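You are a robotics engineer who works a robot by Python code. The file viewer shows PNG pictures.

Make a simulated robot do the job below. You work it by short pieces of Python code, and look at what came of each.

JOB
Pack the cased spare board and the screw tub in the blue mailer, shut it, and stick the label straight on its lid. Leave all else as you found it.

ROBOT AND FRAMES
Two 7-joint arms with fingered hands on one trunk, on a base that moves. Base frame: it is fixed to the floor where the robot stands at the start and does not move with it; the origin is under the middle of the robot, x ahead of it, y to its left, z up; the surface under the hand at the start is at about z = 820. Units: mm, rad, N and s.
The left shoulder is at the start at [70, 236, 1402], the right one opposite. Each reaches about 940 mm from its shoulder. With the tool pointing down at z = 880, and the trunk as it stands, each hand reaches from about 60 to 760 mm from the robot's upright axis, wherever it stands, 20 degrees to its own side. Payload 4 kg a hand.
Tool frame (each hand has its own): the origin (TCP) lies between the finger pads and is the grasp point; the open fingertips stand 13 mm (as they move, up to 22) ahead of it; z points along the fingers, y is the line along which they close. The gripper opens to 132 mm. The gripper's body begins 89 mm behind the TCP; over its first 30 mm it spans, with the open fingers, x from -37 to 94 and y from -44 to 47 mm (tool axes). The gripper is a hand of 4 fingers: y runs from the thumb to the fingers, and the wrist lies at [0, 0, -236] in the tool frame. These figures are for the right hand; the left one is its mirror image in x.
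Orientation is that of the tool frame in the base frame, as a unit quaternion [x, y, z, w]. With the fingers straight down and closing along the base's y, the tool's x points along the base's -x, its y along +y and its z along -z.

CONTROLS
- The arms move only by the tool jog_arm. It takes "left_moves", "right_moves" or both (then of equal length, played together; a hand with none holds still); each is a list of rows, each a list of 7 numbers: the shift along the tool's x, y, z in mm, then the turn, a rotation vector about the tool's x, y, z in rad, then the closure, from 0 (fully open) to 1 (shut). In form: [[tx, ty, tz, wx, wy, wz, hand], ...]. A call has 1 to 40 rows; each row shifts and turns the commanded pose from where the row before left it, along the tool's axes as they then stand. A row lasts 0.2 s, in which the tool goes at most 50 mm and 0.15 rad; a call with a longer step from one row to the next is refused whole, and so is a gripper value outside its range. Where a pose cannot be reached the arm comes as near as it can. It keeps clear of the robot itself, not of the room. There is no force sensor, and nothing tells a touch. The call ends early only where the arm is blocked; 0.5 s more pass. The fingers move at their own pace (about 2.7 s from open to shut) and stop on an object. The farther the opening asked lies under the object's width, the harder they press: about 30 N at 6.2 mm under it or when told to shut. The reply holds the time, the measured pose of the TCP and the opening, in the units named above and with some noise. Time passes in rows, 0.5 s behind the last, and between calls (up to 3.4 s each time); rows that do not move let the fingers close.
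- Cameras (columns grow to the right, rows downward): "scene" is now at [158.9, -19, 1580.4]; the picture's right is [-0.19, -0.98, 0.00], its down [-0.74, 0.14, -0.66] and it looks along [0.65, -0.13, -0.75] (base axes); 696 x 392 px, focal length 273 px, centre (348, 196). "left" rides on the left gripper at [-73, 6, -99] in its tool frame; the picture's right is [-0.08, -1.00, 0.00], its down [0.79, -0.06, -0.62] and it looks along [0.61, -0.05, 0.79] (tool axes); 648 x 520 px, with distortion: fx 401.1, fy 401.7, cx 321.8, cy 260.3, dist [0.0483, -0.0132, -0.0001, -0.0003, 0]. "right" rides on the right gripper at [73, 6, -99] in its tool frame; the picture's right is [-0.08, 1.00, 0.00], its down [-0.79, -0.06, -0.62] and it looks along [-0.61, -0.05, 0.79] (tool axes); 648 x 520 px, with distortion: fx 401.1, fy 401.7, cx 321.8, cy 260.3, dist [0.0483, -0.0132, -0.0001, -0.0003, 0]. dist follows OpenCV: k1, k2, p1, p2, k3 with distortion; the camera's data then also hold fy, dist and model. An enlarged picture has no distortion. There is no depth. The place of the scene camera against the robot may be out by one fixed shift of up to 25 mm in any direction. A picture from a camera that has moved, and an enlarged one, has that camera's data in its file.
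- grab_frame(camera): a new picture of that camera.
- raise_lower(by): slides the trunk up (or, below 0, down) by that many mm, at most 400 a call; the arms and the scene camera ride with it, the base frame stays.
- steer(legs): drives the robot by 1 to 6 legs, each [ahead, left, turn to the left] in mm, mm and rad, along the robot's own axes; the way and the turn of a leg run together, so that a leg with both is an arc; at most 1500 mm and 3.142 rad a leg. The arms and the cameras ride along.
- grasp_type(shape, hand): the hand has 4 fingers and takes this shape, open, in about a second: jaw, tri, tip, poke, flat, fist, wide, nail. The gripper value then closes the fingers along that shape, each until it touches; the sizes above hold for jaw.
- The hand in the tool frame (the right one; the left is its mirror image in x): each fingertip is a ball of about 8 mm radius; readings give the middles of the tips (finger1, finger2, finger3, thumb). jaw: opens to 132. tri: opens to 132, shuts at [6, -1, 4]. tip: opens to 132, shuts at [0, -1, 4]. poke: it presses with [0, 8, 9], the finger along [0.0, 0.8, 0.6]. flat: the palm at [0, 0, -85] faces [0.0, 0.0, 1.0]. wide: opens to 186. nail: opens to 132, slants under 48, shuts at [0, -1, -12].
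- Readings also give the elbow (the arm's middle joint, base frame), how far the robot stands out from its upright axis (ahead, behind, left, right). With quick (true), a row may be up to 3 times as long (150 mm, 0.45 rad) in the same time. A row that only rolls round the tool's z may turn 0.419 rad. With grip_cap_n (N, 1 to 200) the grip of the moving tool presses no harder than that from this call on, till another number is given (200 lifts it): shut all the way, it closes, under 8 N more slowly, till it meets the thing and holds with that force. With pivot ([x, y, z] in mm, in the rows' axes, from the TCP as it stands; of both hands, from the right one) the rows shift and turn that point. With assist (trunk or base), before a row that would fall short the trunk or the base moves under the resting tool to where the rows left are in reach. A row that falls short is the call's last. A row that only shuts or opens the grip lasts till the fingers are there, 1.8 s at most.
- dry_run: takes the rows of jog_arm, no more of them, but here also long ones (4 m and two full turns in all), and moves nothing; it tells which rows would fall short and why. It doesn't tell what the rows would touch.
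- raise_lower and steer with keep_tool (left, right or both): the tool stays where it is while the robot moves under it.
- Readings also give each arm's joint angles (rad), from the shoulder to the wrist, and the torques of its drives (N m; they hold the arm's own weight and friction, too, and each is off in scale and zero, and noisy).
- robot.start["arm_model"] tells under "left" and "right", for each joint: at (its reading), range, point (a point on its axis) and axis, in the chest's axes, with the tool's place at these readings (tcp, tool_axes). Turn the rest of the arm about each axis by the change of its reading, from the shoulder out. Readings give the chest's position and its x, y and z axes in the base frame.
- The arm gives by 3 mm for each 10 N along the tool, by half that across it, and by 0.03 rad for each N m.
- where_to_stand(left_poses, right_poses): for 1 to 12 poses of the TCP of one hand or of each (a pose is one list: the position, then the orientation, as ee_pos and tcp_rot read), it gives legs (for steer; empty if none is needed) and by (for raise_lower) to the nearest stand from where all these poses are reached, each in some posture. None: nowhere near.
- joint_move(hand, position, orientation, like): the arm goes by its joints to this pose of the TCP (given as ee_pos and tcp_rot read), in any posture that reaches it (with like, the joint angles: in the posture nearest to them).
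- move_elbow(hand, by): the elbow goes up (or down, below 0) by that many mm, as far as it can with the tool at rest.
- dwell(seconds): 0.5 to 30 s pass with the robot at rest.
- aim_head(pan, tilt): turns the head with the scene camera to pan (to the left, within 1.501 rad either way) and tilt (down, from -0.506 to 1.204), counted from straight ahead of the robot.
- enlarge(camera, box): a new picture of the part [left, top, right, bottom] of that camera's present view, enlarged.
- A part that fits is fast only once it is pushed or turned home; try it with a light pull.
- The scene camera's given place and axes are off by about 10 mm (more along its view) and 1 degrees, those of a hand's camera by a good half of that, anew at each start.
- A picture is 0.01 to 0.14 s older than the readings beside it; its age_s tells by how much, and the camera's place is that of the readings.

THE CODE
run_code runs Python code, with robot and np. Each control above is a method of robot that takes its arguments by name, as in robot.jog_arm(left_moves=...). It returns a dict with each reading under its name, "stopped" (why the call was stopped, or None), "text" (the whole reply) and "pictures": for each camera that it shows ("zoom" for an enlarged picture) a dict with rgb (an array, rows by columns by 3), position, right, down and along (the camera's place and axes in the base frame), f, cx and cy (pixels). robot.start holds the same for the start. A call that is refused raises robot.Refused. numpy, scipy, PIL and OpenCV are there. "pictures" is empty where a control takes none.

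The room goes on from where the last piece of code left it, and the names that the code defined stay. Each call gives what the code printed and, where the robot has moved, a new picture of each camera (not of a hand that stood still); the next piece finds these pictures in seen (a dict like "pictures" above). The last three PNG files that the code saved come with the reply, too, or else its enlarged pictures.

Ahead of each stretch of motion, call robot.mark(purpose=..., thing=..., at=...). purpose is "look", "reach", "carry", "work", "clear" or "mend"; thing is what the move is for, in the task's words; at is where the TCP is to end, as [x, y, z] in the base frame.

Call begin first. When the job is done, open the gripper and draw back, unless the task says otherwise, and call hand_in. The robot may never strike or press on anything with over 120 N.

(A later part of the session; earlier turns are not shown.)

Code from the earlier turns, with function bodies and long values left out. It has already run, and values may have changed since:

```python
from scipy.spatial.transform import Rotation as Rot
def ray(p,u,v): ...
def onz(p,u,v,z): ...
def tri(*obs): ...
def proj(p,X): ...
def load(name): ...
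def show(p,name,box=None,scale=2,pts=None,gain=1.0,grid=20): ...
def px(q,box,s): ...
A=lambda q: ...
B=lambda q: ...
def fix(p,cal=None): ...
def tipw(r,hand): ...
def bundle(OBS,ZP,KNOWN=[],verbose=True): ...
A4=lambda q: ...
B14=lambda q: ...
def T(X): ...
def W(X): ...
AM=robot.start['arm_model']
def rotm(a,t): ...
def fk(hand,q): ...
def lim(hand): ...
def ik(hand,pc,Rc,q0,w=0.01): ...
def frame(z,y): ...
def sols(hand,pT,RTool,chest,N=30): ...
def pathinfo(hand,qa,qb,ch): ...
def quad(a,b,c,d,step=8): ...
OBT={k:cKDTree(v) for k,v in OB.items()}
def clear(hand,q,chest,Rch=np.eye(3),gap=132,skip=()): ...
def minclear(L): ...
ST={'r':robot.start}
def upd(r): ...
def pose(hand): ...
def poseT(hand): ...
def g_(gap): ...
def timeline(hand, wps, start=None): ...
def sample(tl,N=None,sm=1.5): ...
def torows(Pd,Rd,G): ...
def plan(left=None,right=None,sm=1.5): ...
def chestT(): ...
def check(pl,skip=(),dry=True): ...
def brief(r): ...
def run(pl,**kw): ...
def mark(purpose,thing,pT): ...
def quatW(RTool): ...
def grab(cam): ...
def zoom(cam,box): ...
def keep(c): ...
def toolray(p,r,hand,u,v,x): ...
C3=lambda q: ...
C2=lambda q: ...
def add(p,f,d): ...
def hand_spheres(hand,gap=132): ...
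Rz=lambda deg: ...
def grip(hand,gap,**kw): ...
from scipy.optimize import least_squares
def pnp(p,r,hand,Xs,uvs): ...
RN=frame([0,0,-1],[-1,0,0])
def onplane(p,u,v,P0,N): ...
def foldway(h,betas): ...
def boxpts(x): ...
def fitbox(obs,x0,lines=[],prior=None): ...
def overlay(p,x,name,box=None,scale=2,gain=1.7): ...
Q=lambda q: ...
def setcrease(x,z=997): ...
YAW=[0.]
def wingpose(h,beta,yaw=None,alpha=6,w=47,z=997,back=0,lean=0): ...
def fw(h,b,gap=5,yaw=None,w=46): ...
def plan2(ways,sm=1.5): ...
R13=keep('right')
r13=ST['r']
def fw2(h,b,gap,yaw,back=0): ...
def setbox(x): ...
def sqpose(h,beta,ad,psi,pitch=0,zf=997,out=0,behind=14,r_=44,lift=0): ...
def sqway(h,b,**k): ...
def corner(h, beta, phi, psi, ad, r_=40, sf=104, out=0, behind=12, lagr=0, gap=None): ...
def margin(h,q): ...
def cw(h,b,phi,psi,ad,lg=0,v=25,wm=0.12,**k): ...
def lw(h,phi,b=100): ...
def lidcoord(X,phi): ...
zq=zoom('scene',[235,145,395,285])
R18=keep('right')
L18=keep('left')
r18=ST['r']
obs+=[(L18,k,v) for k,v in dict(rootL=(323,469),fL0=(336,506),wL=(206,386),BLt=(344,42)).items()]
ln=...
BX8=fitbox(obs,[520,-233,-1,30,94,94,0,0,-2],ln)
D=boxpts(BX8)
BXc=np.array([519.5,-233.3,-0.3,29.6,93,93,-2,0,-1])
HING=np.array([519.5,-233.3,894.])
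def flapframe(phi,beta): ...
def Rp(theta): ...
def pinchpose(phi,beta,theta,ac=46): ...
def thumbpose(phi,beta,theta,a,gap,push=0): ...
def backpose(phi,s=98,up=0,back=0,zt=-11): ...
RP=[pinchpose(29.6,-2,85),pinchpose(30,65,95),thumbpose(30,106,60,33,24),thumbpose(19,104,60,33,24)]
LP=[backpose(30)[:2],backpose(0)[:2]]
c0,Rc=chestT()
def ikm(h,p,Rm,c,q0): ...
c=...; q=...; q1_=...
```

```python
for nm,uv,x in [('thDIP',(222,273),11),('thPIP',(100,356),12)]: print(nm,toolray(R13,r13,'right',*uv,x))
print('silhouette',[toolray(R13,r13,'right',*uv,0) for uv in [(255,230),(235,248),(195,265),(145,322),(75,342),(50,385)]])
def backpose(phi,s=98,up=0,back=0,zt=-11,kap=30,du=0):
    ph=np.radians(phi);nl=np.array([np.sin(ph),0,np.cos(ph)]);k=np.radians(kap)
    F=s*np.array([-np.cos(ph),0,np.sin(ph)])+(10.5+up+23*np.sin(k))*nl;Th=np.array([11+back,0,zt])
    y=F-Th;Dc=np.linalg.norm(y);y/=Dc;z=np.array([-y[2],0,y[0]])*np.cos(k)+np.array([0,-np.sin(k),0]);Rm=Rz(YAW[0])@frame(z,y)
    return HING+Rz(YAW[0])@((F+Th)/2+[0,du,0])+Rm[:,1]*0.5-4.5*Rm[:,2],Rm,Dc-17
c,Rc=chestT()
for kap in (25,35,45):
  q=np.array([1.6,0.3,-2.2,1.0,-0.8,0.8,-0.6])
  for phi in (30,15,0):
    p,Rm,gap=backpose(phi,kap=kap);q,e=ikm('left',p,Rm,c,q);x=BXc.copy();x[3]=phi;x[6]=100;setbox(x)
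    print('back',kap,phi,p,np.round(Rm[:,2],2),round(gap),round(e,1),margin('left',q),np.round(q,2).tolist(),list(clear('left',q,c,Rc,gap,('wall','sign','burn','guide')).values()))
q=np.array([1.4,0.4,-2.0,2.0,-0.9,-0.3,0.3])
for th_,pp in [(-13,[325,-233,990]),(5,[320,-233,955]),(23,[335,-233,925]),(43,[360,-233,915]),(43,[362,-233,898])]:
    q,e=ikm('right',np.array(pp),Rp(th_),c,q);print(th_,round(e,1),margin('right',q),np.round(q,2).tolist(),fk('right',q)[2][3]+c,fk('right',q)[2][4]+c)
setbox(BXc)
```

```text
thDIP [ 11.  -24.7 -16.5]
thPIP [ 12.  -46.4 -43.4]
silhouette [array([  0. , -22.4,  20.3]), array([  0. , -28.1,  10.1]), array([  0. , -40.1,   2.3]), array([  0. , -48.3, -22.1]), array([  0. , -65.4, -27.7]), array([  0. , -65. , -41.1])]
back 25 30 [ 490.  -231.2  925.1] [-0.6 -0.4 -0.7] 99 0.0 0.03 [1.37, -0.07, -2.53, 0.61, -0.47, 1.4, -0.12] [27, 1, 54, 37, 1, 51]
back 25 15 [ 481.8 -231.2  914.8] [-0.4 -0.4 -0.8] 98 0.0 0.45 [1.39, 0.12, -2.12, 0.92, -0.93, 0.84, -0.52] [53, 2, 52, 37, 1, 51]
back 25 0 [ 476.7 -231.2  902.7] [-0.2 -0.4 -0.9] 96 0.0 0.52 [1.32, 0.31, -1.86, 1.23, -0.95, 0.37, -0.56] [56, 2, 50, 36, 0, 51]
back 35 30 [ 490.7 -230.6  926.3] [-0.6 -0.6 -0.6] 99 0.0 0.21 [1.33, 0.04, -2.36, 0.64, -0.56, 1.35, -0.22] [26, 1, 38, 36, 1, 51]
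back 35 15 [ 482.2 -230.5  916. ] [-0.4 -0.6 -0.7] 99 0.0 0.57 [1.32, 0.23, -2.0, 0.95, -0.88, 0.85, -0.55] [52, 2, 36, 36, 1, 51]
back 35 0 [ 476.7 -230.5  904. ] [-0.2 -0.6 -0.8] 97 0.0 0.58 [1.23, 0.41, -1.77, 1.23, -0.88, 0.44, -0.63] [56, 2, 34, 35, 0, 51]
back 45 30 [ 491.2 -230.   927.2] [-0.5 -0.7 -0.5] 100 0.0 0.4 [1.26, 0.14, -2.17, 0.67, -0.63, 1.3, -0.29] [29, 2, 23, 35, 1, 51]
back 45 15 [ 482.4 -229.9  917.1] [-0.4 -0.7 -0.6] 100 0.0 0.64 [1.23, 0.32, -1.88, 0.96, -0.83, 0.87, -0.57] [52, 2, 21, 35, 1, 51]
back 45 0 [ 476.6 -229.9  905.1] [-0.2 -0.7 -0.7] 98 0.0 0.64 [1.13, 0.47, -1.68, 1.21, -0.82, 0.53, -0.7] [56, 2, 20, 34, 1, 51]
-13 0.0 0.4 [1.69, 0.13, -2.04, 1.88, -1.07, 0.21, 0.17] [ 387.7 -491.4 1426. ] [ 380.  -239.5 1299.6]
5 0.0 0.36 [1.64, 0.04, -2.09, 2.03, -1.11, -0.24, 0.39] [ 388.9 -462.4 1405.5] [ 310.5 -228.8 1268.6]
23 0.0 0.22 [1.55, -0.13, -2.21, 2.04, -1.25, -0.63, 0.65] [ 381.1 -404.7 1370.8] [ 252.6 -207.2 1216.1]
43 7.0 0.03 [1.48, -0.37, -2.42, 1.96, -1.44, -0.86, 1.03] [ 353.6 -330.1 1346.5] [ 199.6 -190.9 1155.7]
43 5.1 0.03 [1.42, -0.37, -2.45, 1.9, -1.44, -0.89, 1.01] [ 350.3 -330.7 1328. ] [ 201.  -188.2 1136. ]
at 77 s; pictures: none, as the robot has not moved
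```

```python
def Rp(theta,kap=25):
    k=np.radians(kap);return Rz(YAW[0])@rotm([0,1,0],-np.radians(theta))@frame([0,np.sin(k),-np.cos(k)],[-1,0,0])
q=np.array([1.4,0.4,-2.0,2.0,-0.6,-0.3,0.0])
for th_,pp in [(-13,[325,-233,990]),(5,[320,-233,955]),(23,[335,-233,925]),(43,[360,-233,915]),(43,[362,-233,898])]:
    q,e=ikm('right',np.array(pp),Rp(th_),c,q);print(th_,round(e,1),margin('right',q),np.round(q,2).tolist(),fk('right',q)[2][3]+c,fk('right',q)[2][4]+c)
KL=38
def bw(phi,v=20,wm=0.12,dg=0,**k):
    p,Rm,gap=backpose(phi,kap=KL,**k);return (p,Rm,g_(gap+dg),v,wm)
p,Rm=poseT('left');b1=bw(31,back=7,up=1);b2=bw(31,back=-0.5,up=0)
up_=-b1[1][:,2]*0.5+np.array([0,0,0.6])
wl=[(p+[0,12,14],None,g_(40),14),(p+[0,20,55],None,g_(60),28),(b1[0]+up_*62,b1[1],b1[2],30,0.14),(b1[0]+up_*20,None,None,25),b1[:3]+(12,),b2[:3]+(6,)]
pl=plan(left=wl);setbox(BXc);check(pl,skip=('wall','sign','burn','guide'))
Pd,Rd,G=pl['left']
for i in range(len(Pd)):
    S=hand_spheres('left',132*(1-G[i]));C=S[:,:3]@Rd[i].T+Pd[i]
    print(i,Pd[i],round(132*(1-G[i])),{k:round(float((OBT[k].query(C)[0]-S[:,3]).min())) for k in ('lid','wings','walls','flap','keypad')})
```

```text
-13 0.0 0.47 [1.4, 0.58, -1.8, 2.05, -0.94, -0.0, -0.11] [ 342.5 -639.7 1337.5] [ 387.9 -370.  1268.9]
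5 0.0 0.33 [1.18, 0.62, -1.73, 2.18, -0.93, -0.51, -0.26] [ 316.9 -651.6 1277.3] [ 331.7 -374.1 1230. ]
23 0.0 0.31 [0.74, 0.71, -1.52, 2.2, -0.62, -0.95, -0.91] [ 233.6 -676.7 1187.2] [ 278.2 -400.1 1156.6]
43 0.0 0.39 [0.44, 0.69, -1.65, 2.13, 0.6, -0.91, -2.16] [ 160.7 -673.3 1135.7] [ 172.2 -400.7 1064.9]
43 0.0 0.44 [0.38, 0.68, -1.59, 2.08, 0.57, -0.86, -2.16] [ 148.3 -670.1 1128. ] [ 172.7 -400.  1051.2]
left 23 rows; ik err 0.0 q [1.26, -0.02, -2.33, 0.45, -0.79, 1.45, -0.44] {'keypad': 23, 'lid': -3, 'wings': -3, 'flap': 8, 'walls': 0, 'table': 51}
every row is in reach
left fingertips at the last pose, as now bent (base frame): [[494.0, 115.0, 933.0], [514.0, 107.0, 942.0], [533.0, 99.0, 953.0], [542.0, 130.0, 908.0]]
0 [ 443.4 -121.7  925.9] 33 {'lid': -2, 'wings': -3, 'walls': 1, 'flap': 12, 'keypad': 141}
1 [ 443.4 -118.7  929.4] 35 {'lid': 2, 'wings': 0, 'walls': 4, 'flap': 16, 'keypad': 143}
2 [ 443.4 -111.4  940.1] 40 {'lid': 13, 'wings': 9, 'walls': 13, 'flap': 28, 'keypad': 149}
3 [ 443.4 -106.3  957.3] 49 {'lid': 23, 'wings': 16, 'walls': 29, 'flap': 36, 'keypad': 158}
4 [ 443.9 -103.7  974.9] 57 {'lid': 21, 'wings': 21, 'walls': 45, 'flap': 33, 'keypad': 167}
5 [ 447.3 -107.9  981. ] 63 {'lid': 16, 'wings': 16, 'walls': 50, 'flap': 27, 'keypad': 168}
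6 [ 452.2 -115.8  981.1] 66 {'lid': 6, 'wings': 6, 'walls': 53, 'flap': 17, 'keypad': 159}
7 [ 457.1 -123.6  981.3] 69 {'lid': -3, 'wings': -2, 'walls': 57, 'flap': 10, 'keypad': 150}
8 [ 462.  -131.5  981.4] 72 {'lid': -1, 'wings': 0, 'walls': 59, 'flap': 8, 'keypad': 141}
9 [ 467.  -139.3  981.5] 75 {'lid': 5, 'wings': 7, 'walls': 59, 'flap': 13, 'keypad': 131}
10 [ 471.9 -147.2  981.6] 79 {'lid': 10, 'wings': 10, 'walls': 60, 'flap': 18, 'keypad': 122}
11 [ 476.8 -155.   981.8] 82 {'lid': 12, 'wings': 12, 'walls': 64, 'flap': 24, 'keypad': 113}
12 [ 481.7 -162.8  981.9] 85 {'lid': 15, 'wings': 16, 'walls': 68, 'flap': 31, 'keypad': 104}
13 [ 486.6 -170.7  982. ] 88 {'lid': 20, 'wings': 23, 'walls': 71, 'flap': 36, 'keypad': 96}
14 [ 491.5 -178.5  982.1] 91 {'lid': 26, 'wings': 34, 'walls': 66, 'flap': 38, 'keypad': 87}
15 [ 496.4 -186.4  982.3] 95 {'lid': 33, 'wings': 46, 'walls': 62, 'flap': 43, 'keypad': 79}
16 [ 501.3 -194.2  982.4] 98 {'lid': 41, 'wings': 58, 'walls': 57, 'flap': 49, 'keypad': 71}
17 [ 506.2 -202.1  982.5] 101 {'lid': 50, 'wings': 72, 'walls': 53, 'flap': 57, 'keypad': 64}
18 [ 509.8 -209.9  980.2] 104 {'lid': 46, 'wings': 83, 'walls': 47, 'flap': 63, 'keypad': 46}
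19 [ 506.6 -217.5  964.9] 105 {'lid': 30, 'wings': 77, 'walls': 31, 'flap': 54, 'keypad': 36}
20 [ 500.8 -224.1  945.8] 105 {'lid': 15, 'wings': 56, 'walls': 15, 'flap': 43, 'keypad': 31}
21 [ 497.  -228.3  933.8] 105 {'lid': 10, 'wings': 43, 'walls': 9, 'flap': 38, 'keypad': 28}
22 [ 493.1 -230.2  927.8] 102 {'lid': 5, 'wings': 36, 'walls': 3, 'flap': 37, 'keypad': 25}
23 [ 491.3 -230.4  927.2] 99 {'lid': 4, 'wings': 34, 'walls': 0, 'flap': 37, 'keypad': 23}
at 77 s; pictures: scene
```

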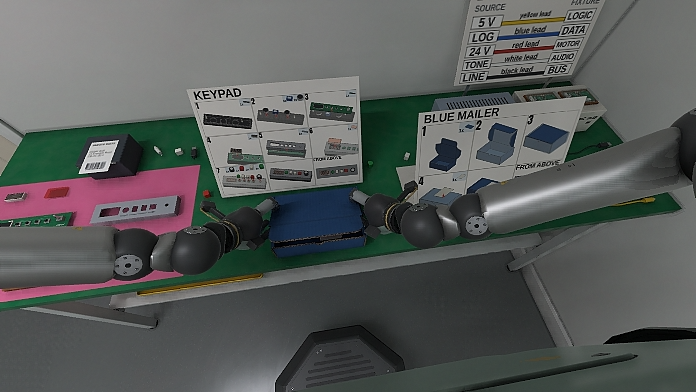

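```python
from scipy.optimize import brentq
def backpose(phi,gap=108,up=0,back=0,zt=-10,kap=33,yaw=15,du=0):
    ph=np.radians(phi);nl=np.array([np.sin(ph),0,np.cos(ph)]);k=np.radians(kap);Th=np.array([11+back,du,zt]);Dc=gap+17
    def mk(a):
        y=np.array([-np.cos(a),0,np.sin(a)]);z=np.array([-y[2],0,y[0]])*np.cos(k)+np.array([0,-np.sin(k),0]);return Rz(yaw)@frame(z,y)
    f=lambda a:min((Th+mk(a)@np.array([x,Dc,1]))@nl for x in (-23,0,23))-10.5-up
    Rm=mk(brentq(f,-0.2,1.2))
    return HING+Rz(YAW[0])@(Th+Rm@np.array([0,gap/2+8.8,-4])),Rz(YAW[0])@Rm,gap
def bw(phi,v=20,wm=0.12,**k):
    p,Rm,gap=backpose(phi,**k);return (p,Rm,g_(gap),v,wm)
for phi in (31,15,0):
    p_,R_,g=backpose(phi);print(phi,p_,np.round(R_[:,2],2),[p_+R_@np.array([x,g/2+8,5]) for x in (-23,23)])
p,Rm=poseT('left');b1=bw(31,back=8,up=2);b2=bw(31,back=-0.5,up=0)
up_=-b1[1][:,2]*0.5+np.array([0,0,0.6])
wl=[(p+[0,12,14],None,g_(40),14),(p+[4,22,72],None,g_(62),30),(b1[0]+up_*70,b1[1],b1[2],30,0.14),(b1[0]+up_*20,None,None,25),b1[:3]+(12,),b2[:3]+(6,)]
pl=plan(left=wl);check(pl,skip=('wall','sign','burn','guide'))
Pd,Rd,G=pl['left']
print([min(round(float((OBT[k].query(hand_spheres('left',132*(1-G[i]))[:,:3]@Rd[i].T+Pd[i])[0]-hand_spheres('left',132*(1-G[i]))[:,3]).min())) for k in ('lid','wings','walls','flap')) for i in range(len(Pd))])
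```

```text
31 [ 488.2 -242.2  929.7] [-0.4 -0.7 -0.6] [array([ 429.4, -240.5,  960.3]), array([ 455.9, -273.4,  978.5])]
15 [ 478.5 -244.8  917.5] [-0.3 -0.6 -0.7] [array([ 414. , -244.5,  933.1]), array([ 435.6, -278.8,  955. ])]
0 [ 472.3 -246.4  904. ] [-0.1 -0.6 -0.8] [array([ 406. , -246.7,  904.4]), array([ 422.2, -282.3,  928.6])]
left 25 rows; ik err 0.0 q [1.24, 0.22, -1.85, 0.83, -1.0, 0.91, -0.39] {'keypad': 48, 'lid': -2, 'wings': -3, 'flap': 12, 'walls': 0, 'table': 52}
every row is in reach
left fingertips at the last pose, as now bent (base frame): [[501.0, 97.0, 936.0], [522.0, 92.0, 945.0], [543.0, 88.0, 954.0], [544.0, 123.0, 911.0]]
[-3, 0, 9, 16, 22, 22, 14, 9, 10, 15, 19, 20, 22, 25, 30, 35, 42, 50, 58, 52, 35, 18, 10, 7, 2, 0]
at 77 s; pictures: scene
```

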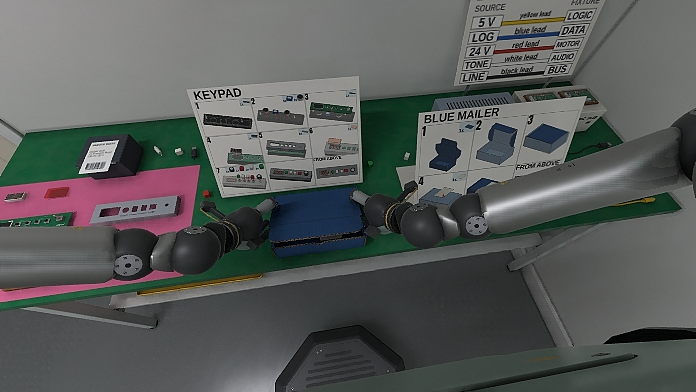

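```python
mark("reach","blue mailer",pl['left'][0][-1])
r=run(pl,grip_cap_n=35)
print(r['left_fingertips'],T(tipw(r,'left')))
zq=zoom('scene',[235,145,395,285]);show(zq,'a',box=[100,0,600,392],scale=2.6,gain=1.7)
```

```text
left T [ 486.9 -241.8  929.6] z [-0.42, -0.68, -0.6] y [-0.7, -0.17, 0.69] gap 107.7 q [1.234, 0.258, -1.799, 0.883, -1.016, 0.862, -0.396] elbow [ 362.9   59.7 1275.7]
right T [ 438.8 -343.6  925.1] z [0.61, 0.32, -0.73] y [-0.46, -0.6, -0.65] gap 32.4 q [1.194, 0.874, -2.175, 2.147, 0.175, -0.867, -2.032] elbow [ 265.1 -720.8 1290.9]
stopped None t 83.4 base [125.4, -202.8, 0.674] chest [ -22.  -239.9 1396.2]
left joints allow a turn about the tool's z of [3.491, -3.84]
[[-23.5, 61.0, 6.5], [-0.2, 62.4, 6.1], [23.2, 61.7, 6.2], [0.6, -63.2, 3.9]] [[ 427.9 -240.1  958.3]
 [ 440.4 -256.7  968.9]
 [ 454.3 -273.3  977.8]
 [ 530.  -233.9  883.9]]
at 83 s; pictures: scene, left, a.png
```

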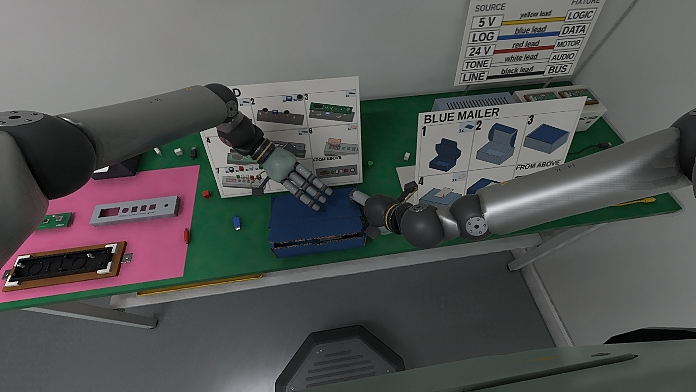

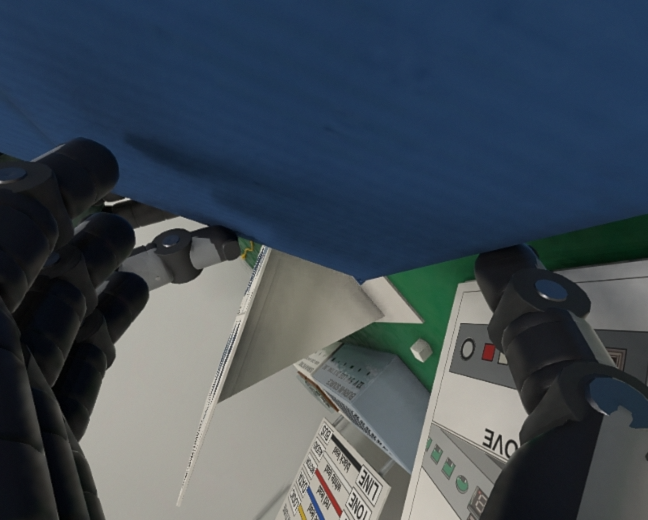

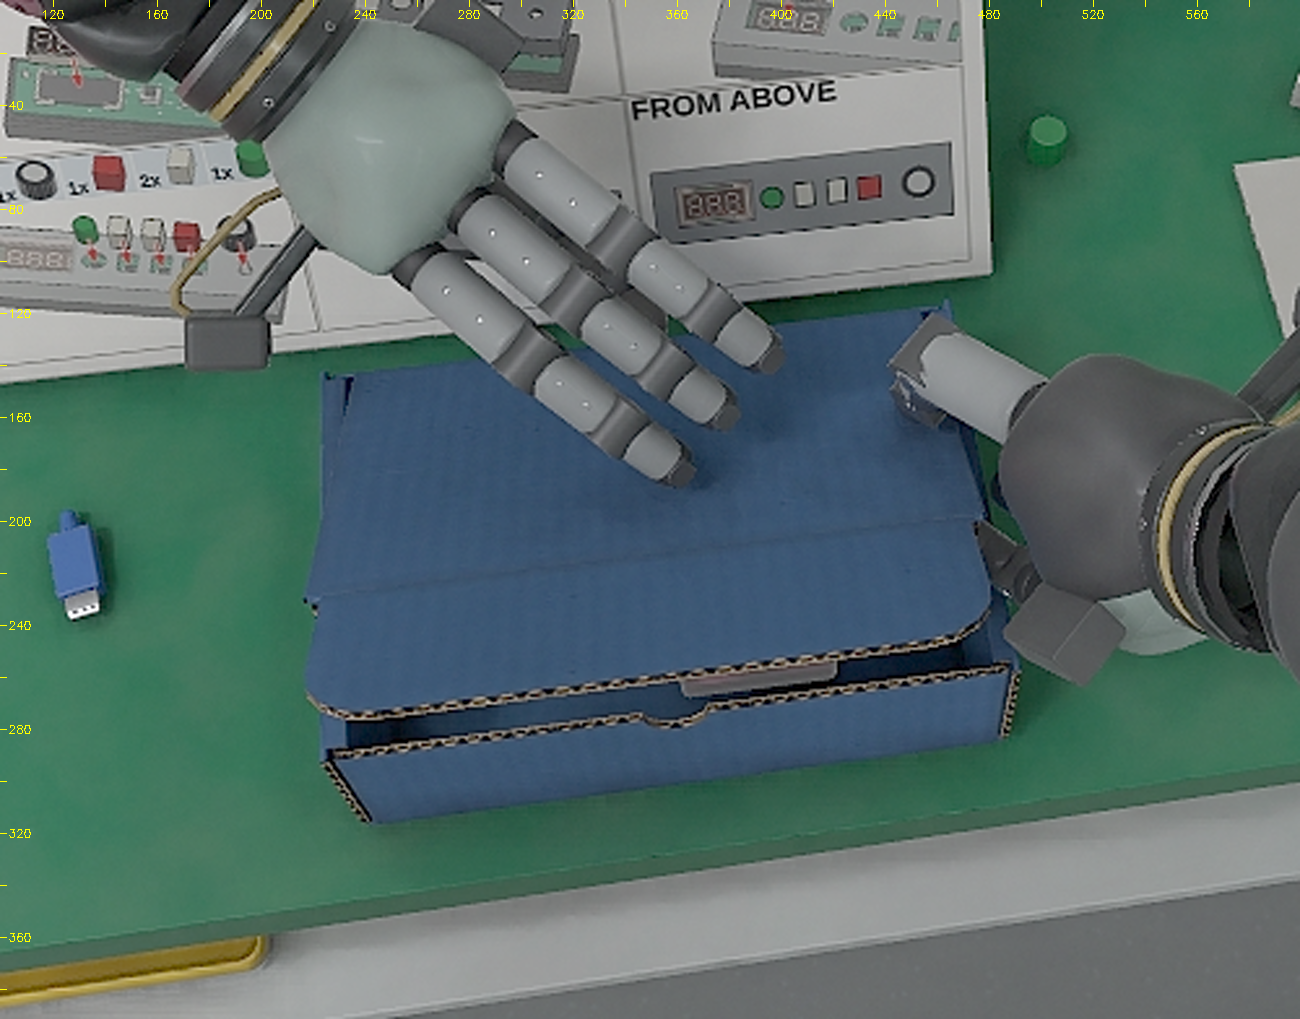

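```python
L19=keep('left');r19=ST['r']
print('hinge edge',T(onz(fix(L19),440,262,896)),T(onz(fix(L19),645,214,896)))
obs=[(zq,k,Q(v)) for k,v in dict(FLt=(329,755),FRt=(1009,666),nL=(641,716),nR=(707,708),FLb=(370,822),FRb=(1005,738),lidL=(305,600),BLt=(324,374),BRt=(948,302)).items()]
ln=[(zq,('fL2','fR2'),Q((400,713))),(zq,('fL2','fR2'),Q((900,645))),(L19,('hL','hR'),(440,262)),(L19,('hL','hR'),(645,214)),(L19,('hR','lidR'),(290,255)),(L19,('hR','lidR'),(130,199))]
BX9=fitbox(obs,[520,-233,-0.3,30,94,94,0,0,-1],ln,prior=[50,50,20,60,90,90,3,1,1.5])
def ramp(phi,beta,Fh,l,pre=0,gap=0):
    C,f_,o_=flapframe(phi,beta);E=C+60*f_+1.5*o_;a=np.radians(Fh)
    Fv=np.array([np.sin(a),0,-np.cos(a)]);t=np.array([-np.cos(a),0,-np.sin(a)])
    B_=HING+Rz(YAW[0])@(E-(9+l*0.08-pre)*Fv+l*t);Rm=Rp(Fh-49)
    B_[1]=HING[1]+0.55*l*0.6
    return B_+Rm@np.array([0,10+gap/2,-4]),Rm
def face(phi,beta,a,theta,pre=0):
    C,f_,o_=flapframe(phi,beta);B_=HING+Rz(YAW[0])@(C+a*f_+(10.5-pre)*o_);Rm=Rp(theta)
    return B_+Rm@np.array([0,10,-4]),Rm
p0,Rm0=ramp(29.5,0,36,18);print(p0)
p,Rm=poseT('right')
wr=[(p+[0,-12,14],None,None,14),(p+[-15,-30,70],None,g_(22),30),([365,-345,1035],Rp(5),g_(8),30,0.13),(p0+[-14,-4,22],Rm0,1.0,30,0.13)]
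pl=plan(right=wr);check(pl,skip=('wall','sign','burn','keypad'))
Pd,Rd,G=pl['right']
def prof(h,pl,ks=('lid','wings','walls','flap')):
    Pd,Rd,G=pl[h];out=[]
    for i in range(len(Pd)):
        S=hand_spheres(h,132*(1-G[i]));C=S[:,:3]@Rd[i].T+Pd[i];out.append(min(round(float((OBT[k].query(C)[0]-S[:,3]).min())) for k in ks))
    print(out)
prof('right',pl)
```

```text
hinge edge [ 517.6 -244.7  896. ] [ 518.2 -176.4  896. ]
box [ 519.8 -231.7   -0.3   29.2   94.    94.    -0.5    0.7   -2.1] res [1.0, 0.0, -1.0, 0.0, -0.0, 0.0, 1.0, -0.0, -0.0, 2.0, -1.0, 1.0, 1.0, -0.0, 0.0, 2.0, -0.0, 2.0, 0.0, -1.0, 1.0, 1.0, 1.0, -0.0]
[ 312.2 -229.   999.9]
right 18 rows; ik err 0.0 q [1.54, 0.58, -1.89, 2.19, -0.87, 0.0, 0.03] {'guide': 97, 'lid': -4, 'wings': -4, 'flap': 10, 'walls': 0, 'table': 69}
every row is in reach
right fingertips at the last pose, as now bent (base frame): [[369.0, -29.0, 1013.0], [358.0, -11.0, 1022.0], [347.0, 6.0, 1032.0], [397.0, 18.0, 1013.0]]
[-4, -2, 6, 12, 17, 19, 19, 17, 17, 19, 23, 28, 31, 29, 19, 17, 19, 26, 28]
at 83 s; pictures: scene
```

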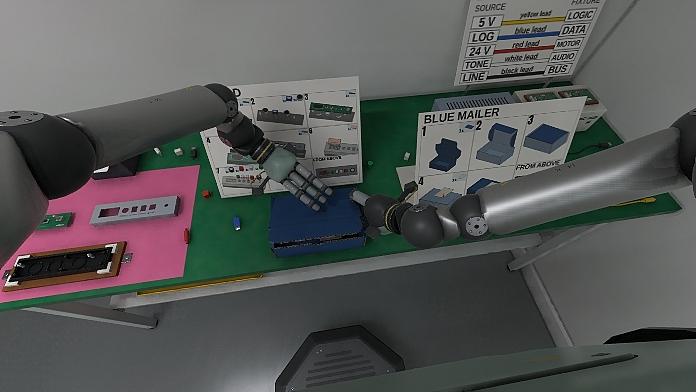

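```python
mark("reach","blue mailer",pl['right'][0][-1])
r=run(pl,grip_cap_n=35)
print(r['right_fingertips'],T(tipw(r,'right')),T(tipw(r,'left')))
zq=zoom('scene',[235,145,395,285]);show(zq,'a',box=[100,0,600,392],scale=2.6,gain=1.7)
```

```text
left T [ 486.2 -241.3  931.3] z [-0.42, -0.68, -0.6] y [-0.7, -0.18, 0.69] gap 108.2 q [1.234, 0.264, -1.794, 0.892, -1.019, 0.859, -0.394] elbow [ 360.8   60.2 1273. ]
right T [ 298.  -232.4 1022.6] z [-0.2, 0.42, -0.88] y [-0.97, 0.01, 0.22] gap 0.1 q [1.527, 0.59, -1.869, 2.213, -0.881, -0.021, 0.045] elbow [ 348.9 -640.4 1373.6]
stopped None t 87.5 base [125.4, -202.8, 0.674] chest [ -21.4 -239.  1394.7]
right joints allow a turn about the tool's z of [2.967, -3.142]
[[23.3, -9.0, -2.4], [-0.8, 12.1, 6.4], [-23.1, -8.1, -2.3], [0.5, 2.0, 0.5]] [[ 304.8 -254.6 1013.1]
 [ 285.1 -228.8 1020. ]
 [ 308.8 -212.5 1032.3]
 [ 295.9 -232.6 1022.4]] [[ 427.  -239.2  962.3]
 [ 440.  -256.2  970.9]
 [ 453.9 -272.8  979.7]
 [ 529.6 -232.8  883.9]]
at 88 s; pictures: scene, right, a.png
```

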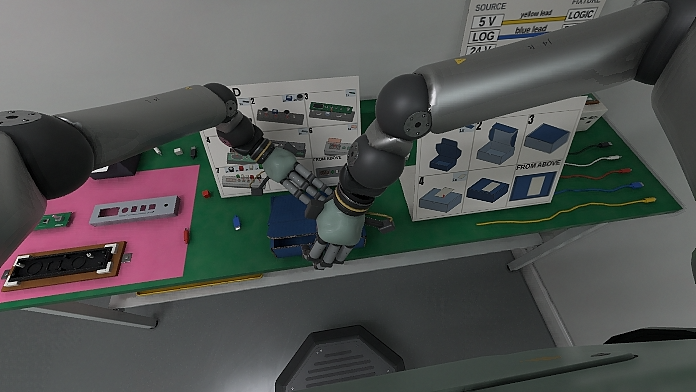

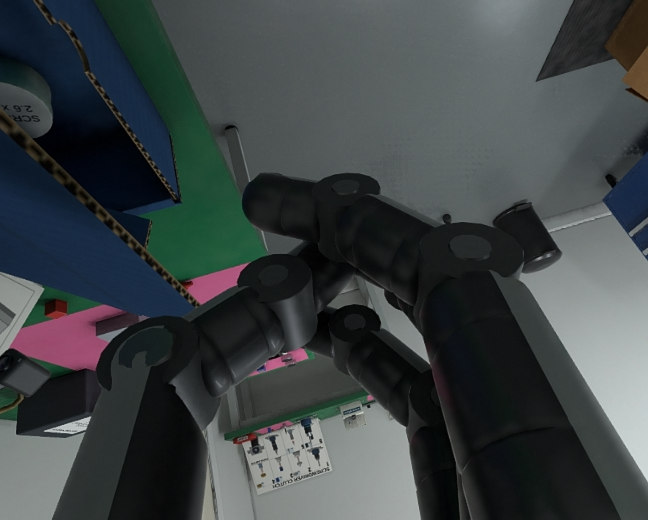

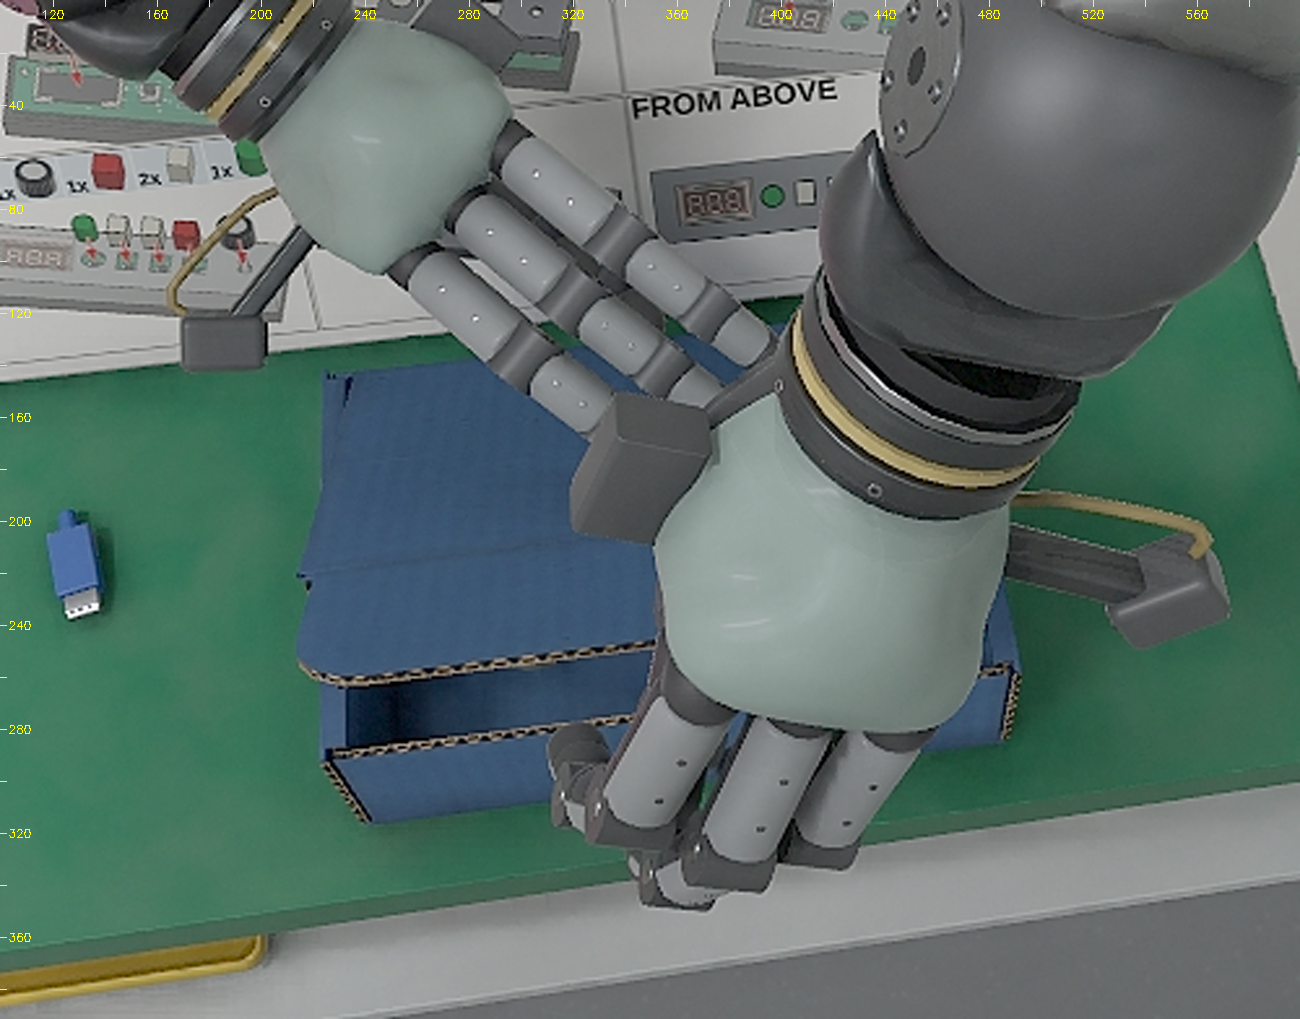

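```python
R20=keep('right');r20=ST['r'];L20=grab('left')
obs=[(zq,k,Q(v)) for k,v in dict(FLt=(329,754),FLb=(370,822),FRb=(1005,740),lidL=(297,575),BLt=(324,374)).items()]
obs+=[(R20,k,v) for k,v in dict(nL=(87,69),nR=(53,20),FLt=(178,200),wL=(151,221)).items()]
ln=[(zq,('fL2','fR2'),Q((400,680))),(zq,('fL2','fR2'),Q((640,647))),(L20,('hL','hR'),(440,262)),(R20,('fL2','fR2'),(10,128)),(R20,('fL2','fR2'),(180,290))]
BX10=fitbox(obs,[520,-233,-0.3,32,94,94,0,0,-1],ln,prior=[50,50,20,60,90,90,3,1,1.5])
D=boxpts(BX10);print(D['fL2'],D['fR2'],D['fL0'],D['nL'])
overlay(R20,BX10,'a',scale=1.6,gain=2.2)
print(r20['left_joint torques'],r19['left_joint torques'],r20['left_fingertips'])
```

```text
box [ 521.1 -232.7   -0.3   34.    86.    94.    -0.7   -1.    -4.4] res [4.0, 1.0, 2.0, 0.0, -0.0, -1.0, 3.0, 1.0, 2.0, 1.0, 1.0, 1.0, 1.0, 2.0, -1.0, -3.0, -2.0, 1.0, 1.0, 1.0, 2.0, 0.0, -2.0]
[ 350.  -150.7 1002.8] [ 349.1 -312.7 1002.8] [ 400.1 -131.   969.5] [ 373.8 -220.4  884.9]
[22.31, -3.17, 5.39, -0.9, -0.06, 0.33, 0.07] [21.68, -1.7, 5.2, -0.65, 0.18, 0.5, 0.16] [[-23.2, 62.5, 5.2], [-0.2, 62.4, 6.1], [23.2, 61.7, 6.2], [0.0, -64.7, 4.2]]
at 90 s; pictures: a.png
```

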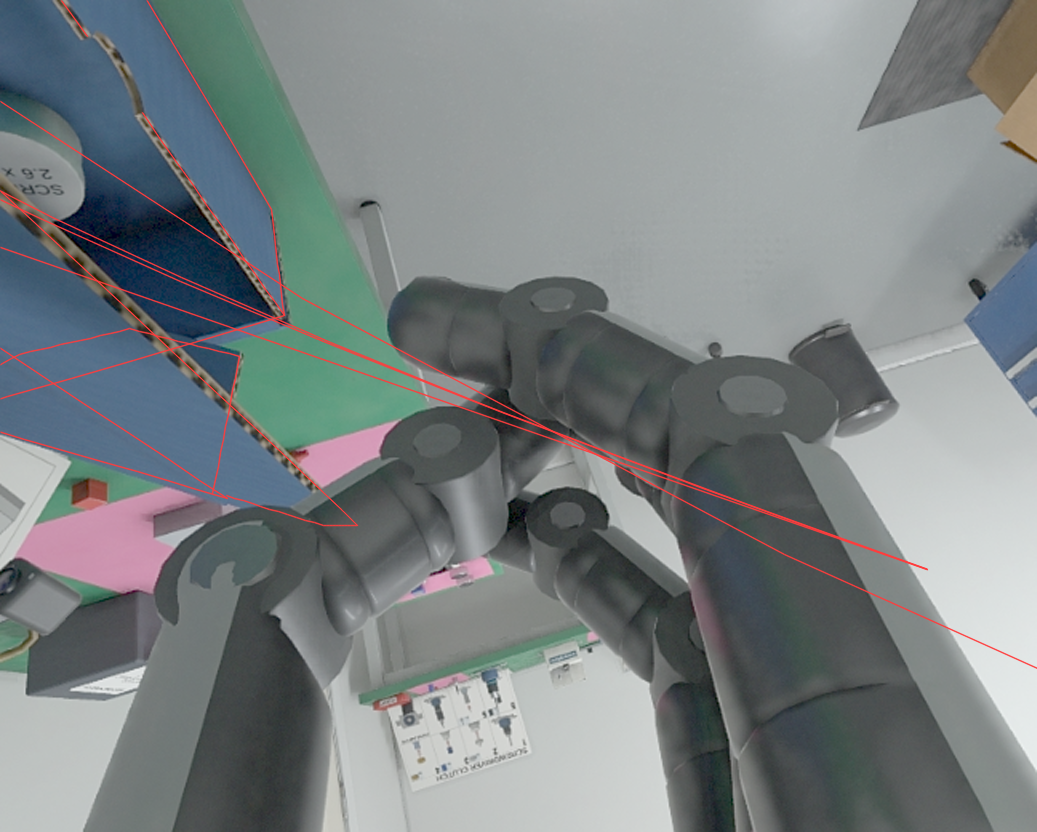

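```python
HING=np.array([520,-232.7,892.5]);PH=32.5
def ramp(phi,beta,Fh,l,pre=0):
    C,f_,o_=flapframe(phi,beta);E=C+60*f_+1.5*o_;a=np.radians(Fh)
    Fv=np.array([np.sin(a),0,-np.cos(a)]);t=np.array([-np.cos(a),0,-np.sin(a)])
    B_=HING+Rz(YAW[0])@(E-(9+l*0.08-pre)*Fv+l*t);Rm=Rp(Fh-50)
    B_[1]=HING[1]+0.35*l
    return B_+Rm@np.array([0,12.3,-4]),Rm
def face(phi,beta,a,theta,pre=0):
    C,f_,o_=flapframe(phi,beta);B_=HING+Rz(YAW[0])@(C+a*f_+(10.5-pre)*o_);Rm=Rp(theta)
    return B_+Rm@np.array([0,12.3,-4]),Rm
G7=g_(7)
p0,Rm0=ramp(PH,0,36,18,-6)
wr=[(p0,Rm0,G7,10)]+[(*ramp(PH,b,F,l,pre),G7,9,0.08) for b,F,l,pre in [(2,37,18,0),(12,41,18,1.5),(24,47,18,2.5),(36,52,17,3),(48,58,15,3.5),(60,63,14,4)]]
pl=plan(right=wr,sm=1.2);check(pl,skip=('wall','sign','burn','keypad','flap'));print(pl['right'][0])
mark("work","blue mailer",pl['right'][0][-1])
r=run(pl)
print(r['right_fingertips'],T(tipw(r,'right'))[3],T(tipw(r,'left')))
zq=zoom('scene',[235,145,395,285]);show(zq,'a',box=[100,0,600,392],scale=2.6,gain=1.7)
```

```text
right 13 rows; ik err 0.0 q [1.33, 0.54, -2.05, 2.22, -0.64, -0.69, -0.31] {'guide': 229, 'lid': 28, 'wings': 86, 'walls': 48, 'table': 87}
every row is in reach
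right fingertips at the last pose, as now bent (base frame): [[411.0, 6.0, 923.0], [384.0, 15.0, 924.0], [382.0, 36.0, 942.0], [393.0, 17.0, 933.0]]
[[ 298.  -232.4 1022.6]
 [ 301.2 -231.4 1020.6]
 [ 308.5 -229.3 1015.8]
 [ 313.6 -228.1 1009.6]
 [ 313.6 -228.  1001.8]
 [ 311.3 -228.   993.9]
 [ 309.8 -228.   985.8]
 [ 308.7 -228.1  977.7]
 [ 308.7 -228.2  969.5]
 [ 309.6 -228.5  961.3]
 [ 311.7 -228.8  953.4]
 [ 314.5 -229.1  945.6]
 [ 317.8 -229.3  938.3]
 [ 319.2 -229.4  935.1]]
left T [ 491.5 -242.5  932.4] z [-0.41, -0.68, -0.61] y [-0.72, -0.17, 0.67] gap 109.5 q [1.241, 0.267, -1.791, 0.897, -1.011, 0.845, -0.401] elbow [ 362.8   61.4 1275.2]
right T [ 311.9 -227.9  934.8] z [0.2, 0.43, -0.88] y [-0.98, -0.01, -0.22] gap 5.6 q [1.326, 0.541, -2.047, 2.241, -0.641, -0.71, -0.305] elbow [ 345.8 -626.5 1304.7]
stopped None t 94.7 base [125.4, -202.8, 0.674] chest [ -24.7 -239.9 1392.4]
right joints allow a turn about the tool's z of [3.491, -2.967]
[[23.5, 10.8, 4.8], [-0.4, 12.4, 6.2], [-22.3, 10.7, 4.7], [0.0, -7.3, 2.2]] [ 319.4 -226.9  934.5] [[ 431.4 -240.2  961.5]
 [ 444.  -257.2  970.6]
 [ 457.6 -273.8  979.8]
 [ 540.5 -232.7  884.6]]
at 95 s; pictures: scene, right, left, a.png
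```

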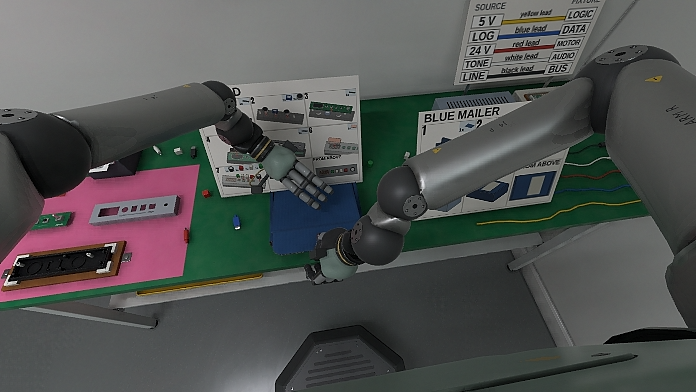

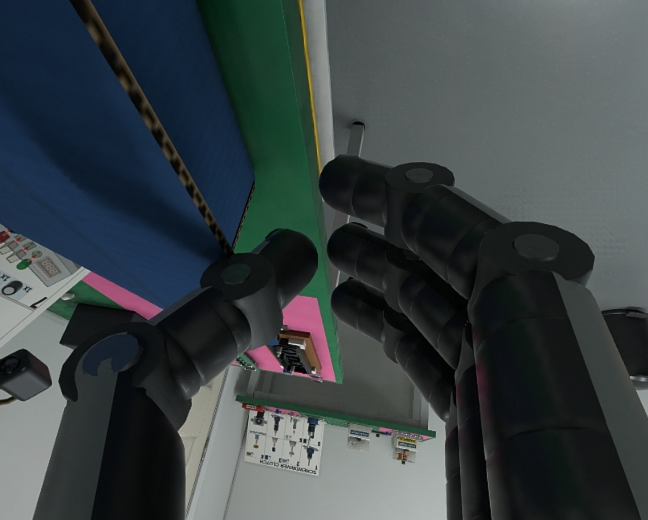

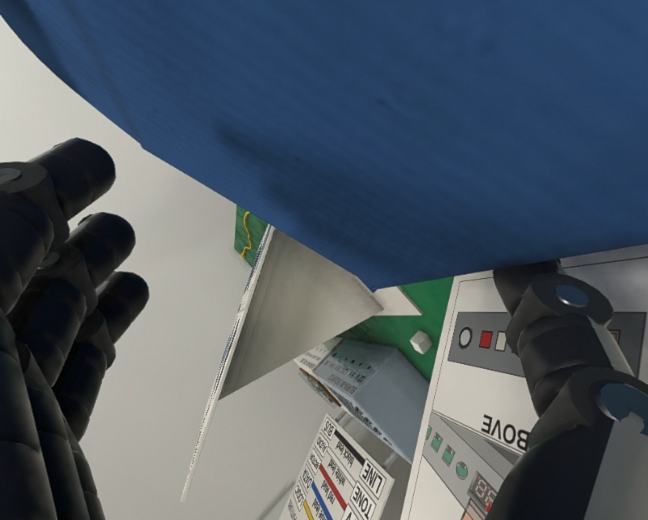

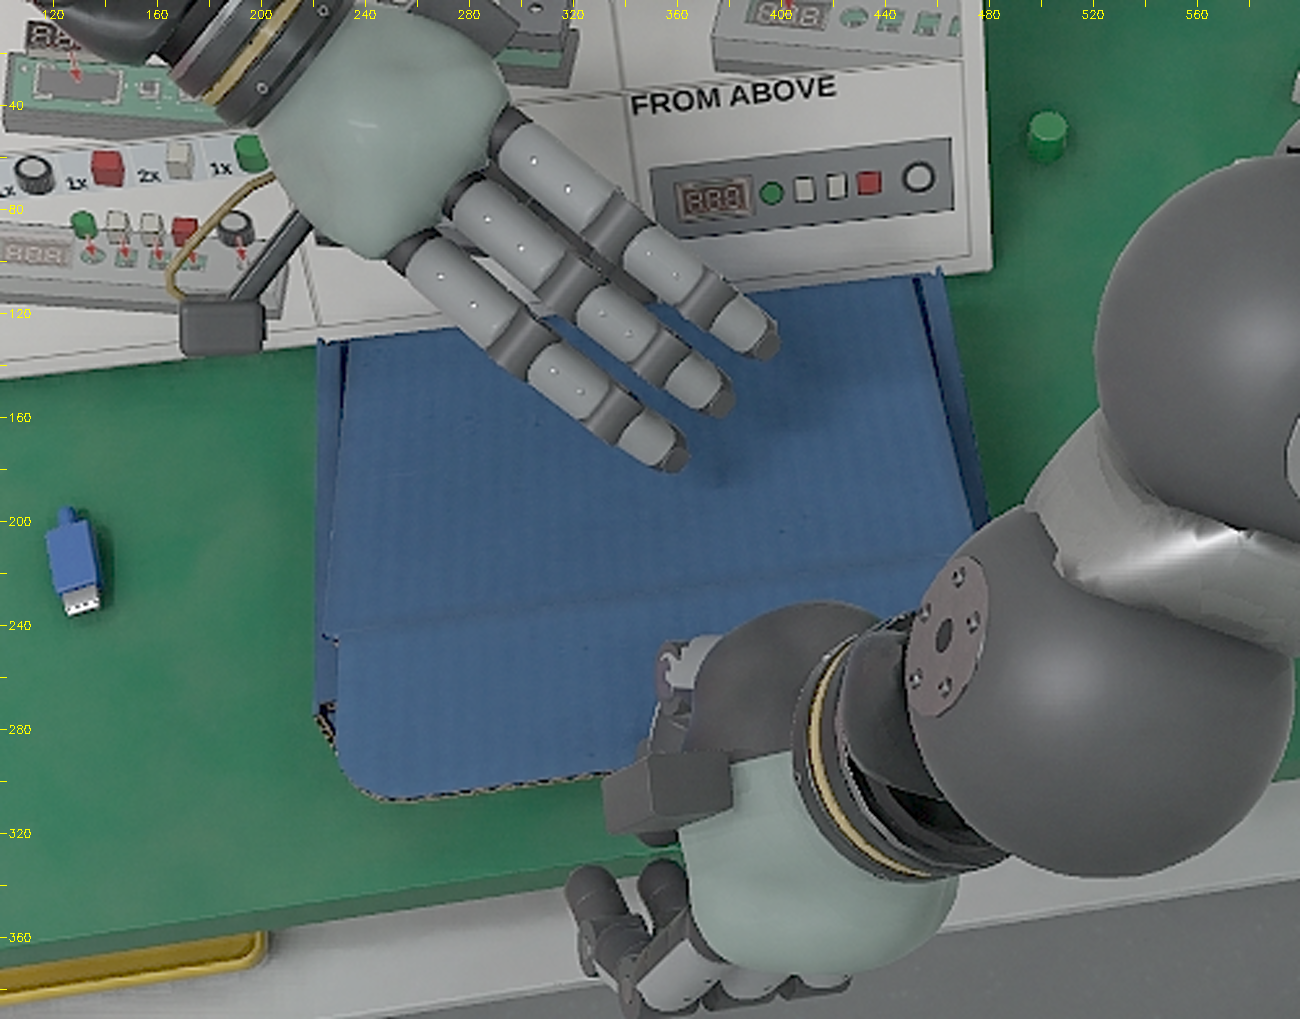

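```python
R21=keep('right');L21=keep('left');r21=ST['r']
obs=[(zq,k,Q(v)) for k,v in dict(FLt=(322,709),lidL=(322,636),fL0=(338,638),BLt=(318,340),BRt=(942,269),hL=(343,343),hR=(915,279)).items()]
obs+=[(R21,k,v) for k,v in dict(FLb=(255,183)).items()]+[(L21,'fR0',(142,147)),(L21,'BRt',(374,292))]
ln=[(zq,('fL2','fR2'),Q((420,799))),(zq,('fL2','fR2'),Q((600,776))),(zq,('fL0','fR0'),Q((800,572))),(L21,('hL','hR'),(440,279)),(L21,('hL','hR'),(645,245)),(L21,('hR','lidR'),(230,202)),(L21,('fR0','fR1'),(60,82)),(R21,('fL2','fR2'),(95,25)),(R21,('fL2','fR2'),(220,238)),(R21,('FLb','FRb'),(197,2))]
BX11=fitbox(obs,[535,-233,-0.3,18,92,92,20,0,-1],ln,prior=[50,50,20,60,3,3,60,2,2])
D=boxpts(BX11);print(D['fL2'],D['fR2'],D['fL0'],D['nL'])
overlay(zq,BX11,'a',box=[100,0,600,392],scale=2.2);overlay(L21,BX11,'b',scale=1.4)
print(r21['left_joint torques'],r21['right_joint torques'],r20['right_joint torques'])
```

```text
box [ 533.1 -230.3   -0.    15.1   92.    92.    11.7    1.9   -1.9] res [2.0, 1.0, 1.0, -1.0, 0.0, -1.0, 0.0, 2.0, -2.0, 1.0, 3.0, -1.0, -3.0, -2.0, 4.0, -0.0, -1.0, -1.0, -0.0, -3.0, -0.0, 1.0, -1.0, 1.0, 1.0, 0.0, -5.0, 2.0, -1.0, 1.0]
[ 334.6 -149.2  940.8] [ 334.6 -311.2  940.8] [ 394.4 -129.2  935.3] [ 385.6 -218.7  894.9]
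[16.93, -3.62, 3.83, 2.31, -2.6, 1.9, 0.66] [17.97, 6.37, 9.27, -5.69, 0.85, -3.56, 0.29] [13.71, 2.22, 7.87, 0.96, 0.63, 0.06, 0.27]
at 95 s; pictures: a.png, b.png
```

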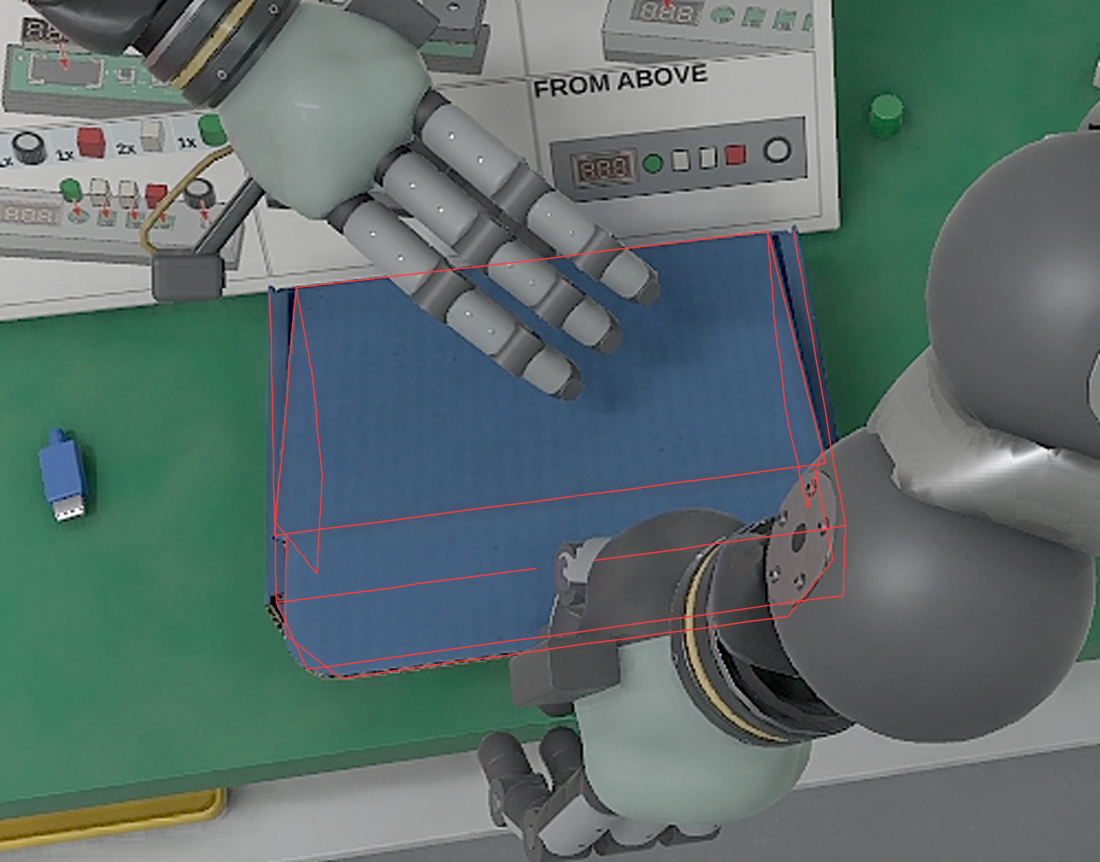

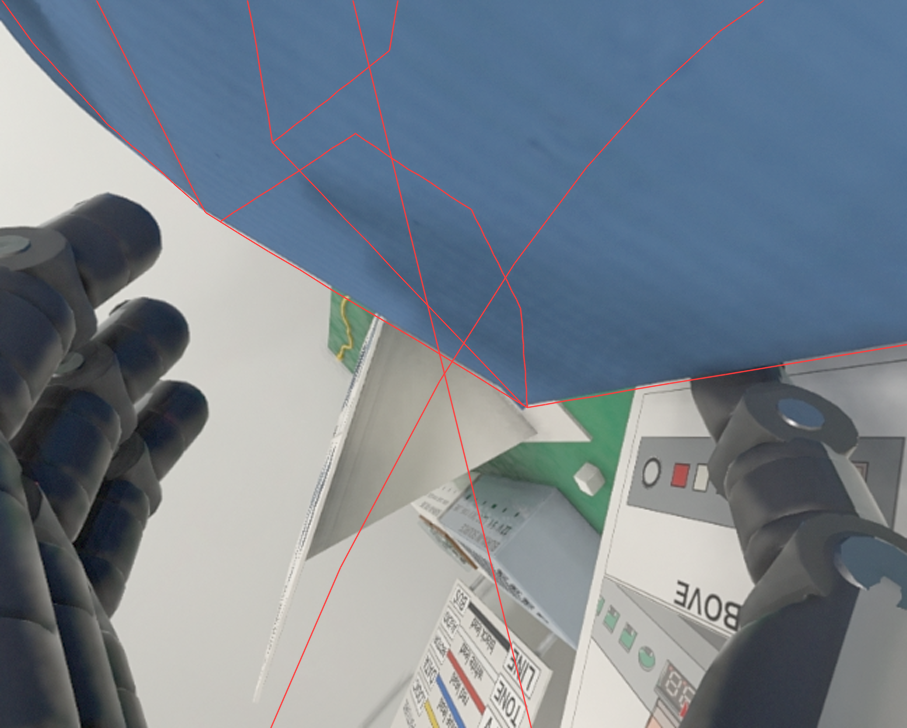

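```python
CMD={'right':(pl['right'][0][-1].copy(),pl['right'][1][-1].copy()),'left':backpose(31,back=-0.5)[:2]}
CMD['left']=(np.array([487.7,-242.2,929.9]),CMD['left'][1])
def planc(ways,sm=1.2):
    tl={h:list(timeline(h,w,start=CMD[h])) for h,w in ways.items()}
    dt=np.max([np.diff(t[0]) for t in tl.values()],0);ts=np.concatenate([[0],np.cumsum(dt)])
    N=max(int(np.ceil(ts[-1]+sm)),int(sm)+1)
    return {h:sample([ts]+t[1:],N,sm) for h,t in tl.items()}
def runc(pl,**kw):
    r=run(pl,**kw)
    for h,v in pl.items(): CMD[h]=(v[0][-1].copy(),v[1][-1].copy())
    print('off',{h:poseT(h)[0]-CMD[h][0] for h in CMD});return r
pl=planc({'right':[(CMD['right'][0]+[11,0,-3],Rp(20),G7,3,0.04)]})
mark("work","blue mailer",pl['right'][0][-1])
r=runc(pl)
print(r['right_fingertips'],T(tipw(r,'right'))[3],T(tipw(r,'left')),r['right_joint torques'])
zq=zoom('scene',[235,145,395,285]);show(zq,'a',box=[100,0,600,392],scale=2.6,gain=1.7)
```

```text
left T [ 490.1 -241.7  934. ] z [-0.42, -0.68, -0.6] y [-0.7, -0.17, 0.69] gap 105.9 q [1.243, 0.264, -1.794, 0.89, -1.021, 0.862, -0.394] elbow [ 360.8   60.4 1273.5]
right T [ 326.8 -229.7  930.3] z [0.31, 0.42, -0.85] y [-0.94, -0.0, -0.34] gap 8.4 q [1.286, 0.553, -2.082, 2.238, -0.517, -0.853, -0.463] elbow [ 339.5 -631.8 1294.2]
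stopped None t 96.5 base [125.4, -202.7, 0.674] chest [ -23.  -240.1 1394.8]
right joints allow a turn about the tool's z of [4.712, -2.793]
off {'right': array([-3.3, -0.3, -1.8]), 'left': array([2.4, 0.5, 4.1])}
[[23.5, 10.8, 4.8], [-0.4, 12.4, 6.2], [-22.3, 10.7, 4.7], [-0.1, -23.3, 6.0]] [ 350.6 -227.   933.1] [[ 427.6 -240.4  968.4]
 [ 443.5 -256.6  973.3]
 [ 457.4 -273.2  982.2]
 [ 522.8 -236.   896.8]] [15.63, 3.82, 8.73, 0.56, 0.96, -1.64, 0.28]
at 96 s; pictures: scene, right, left, a.png
```

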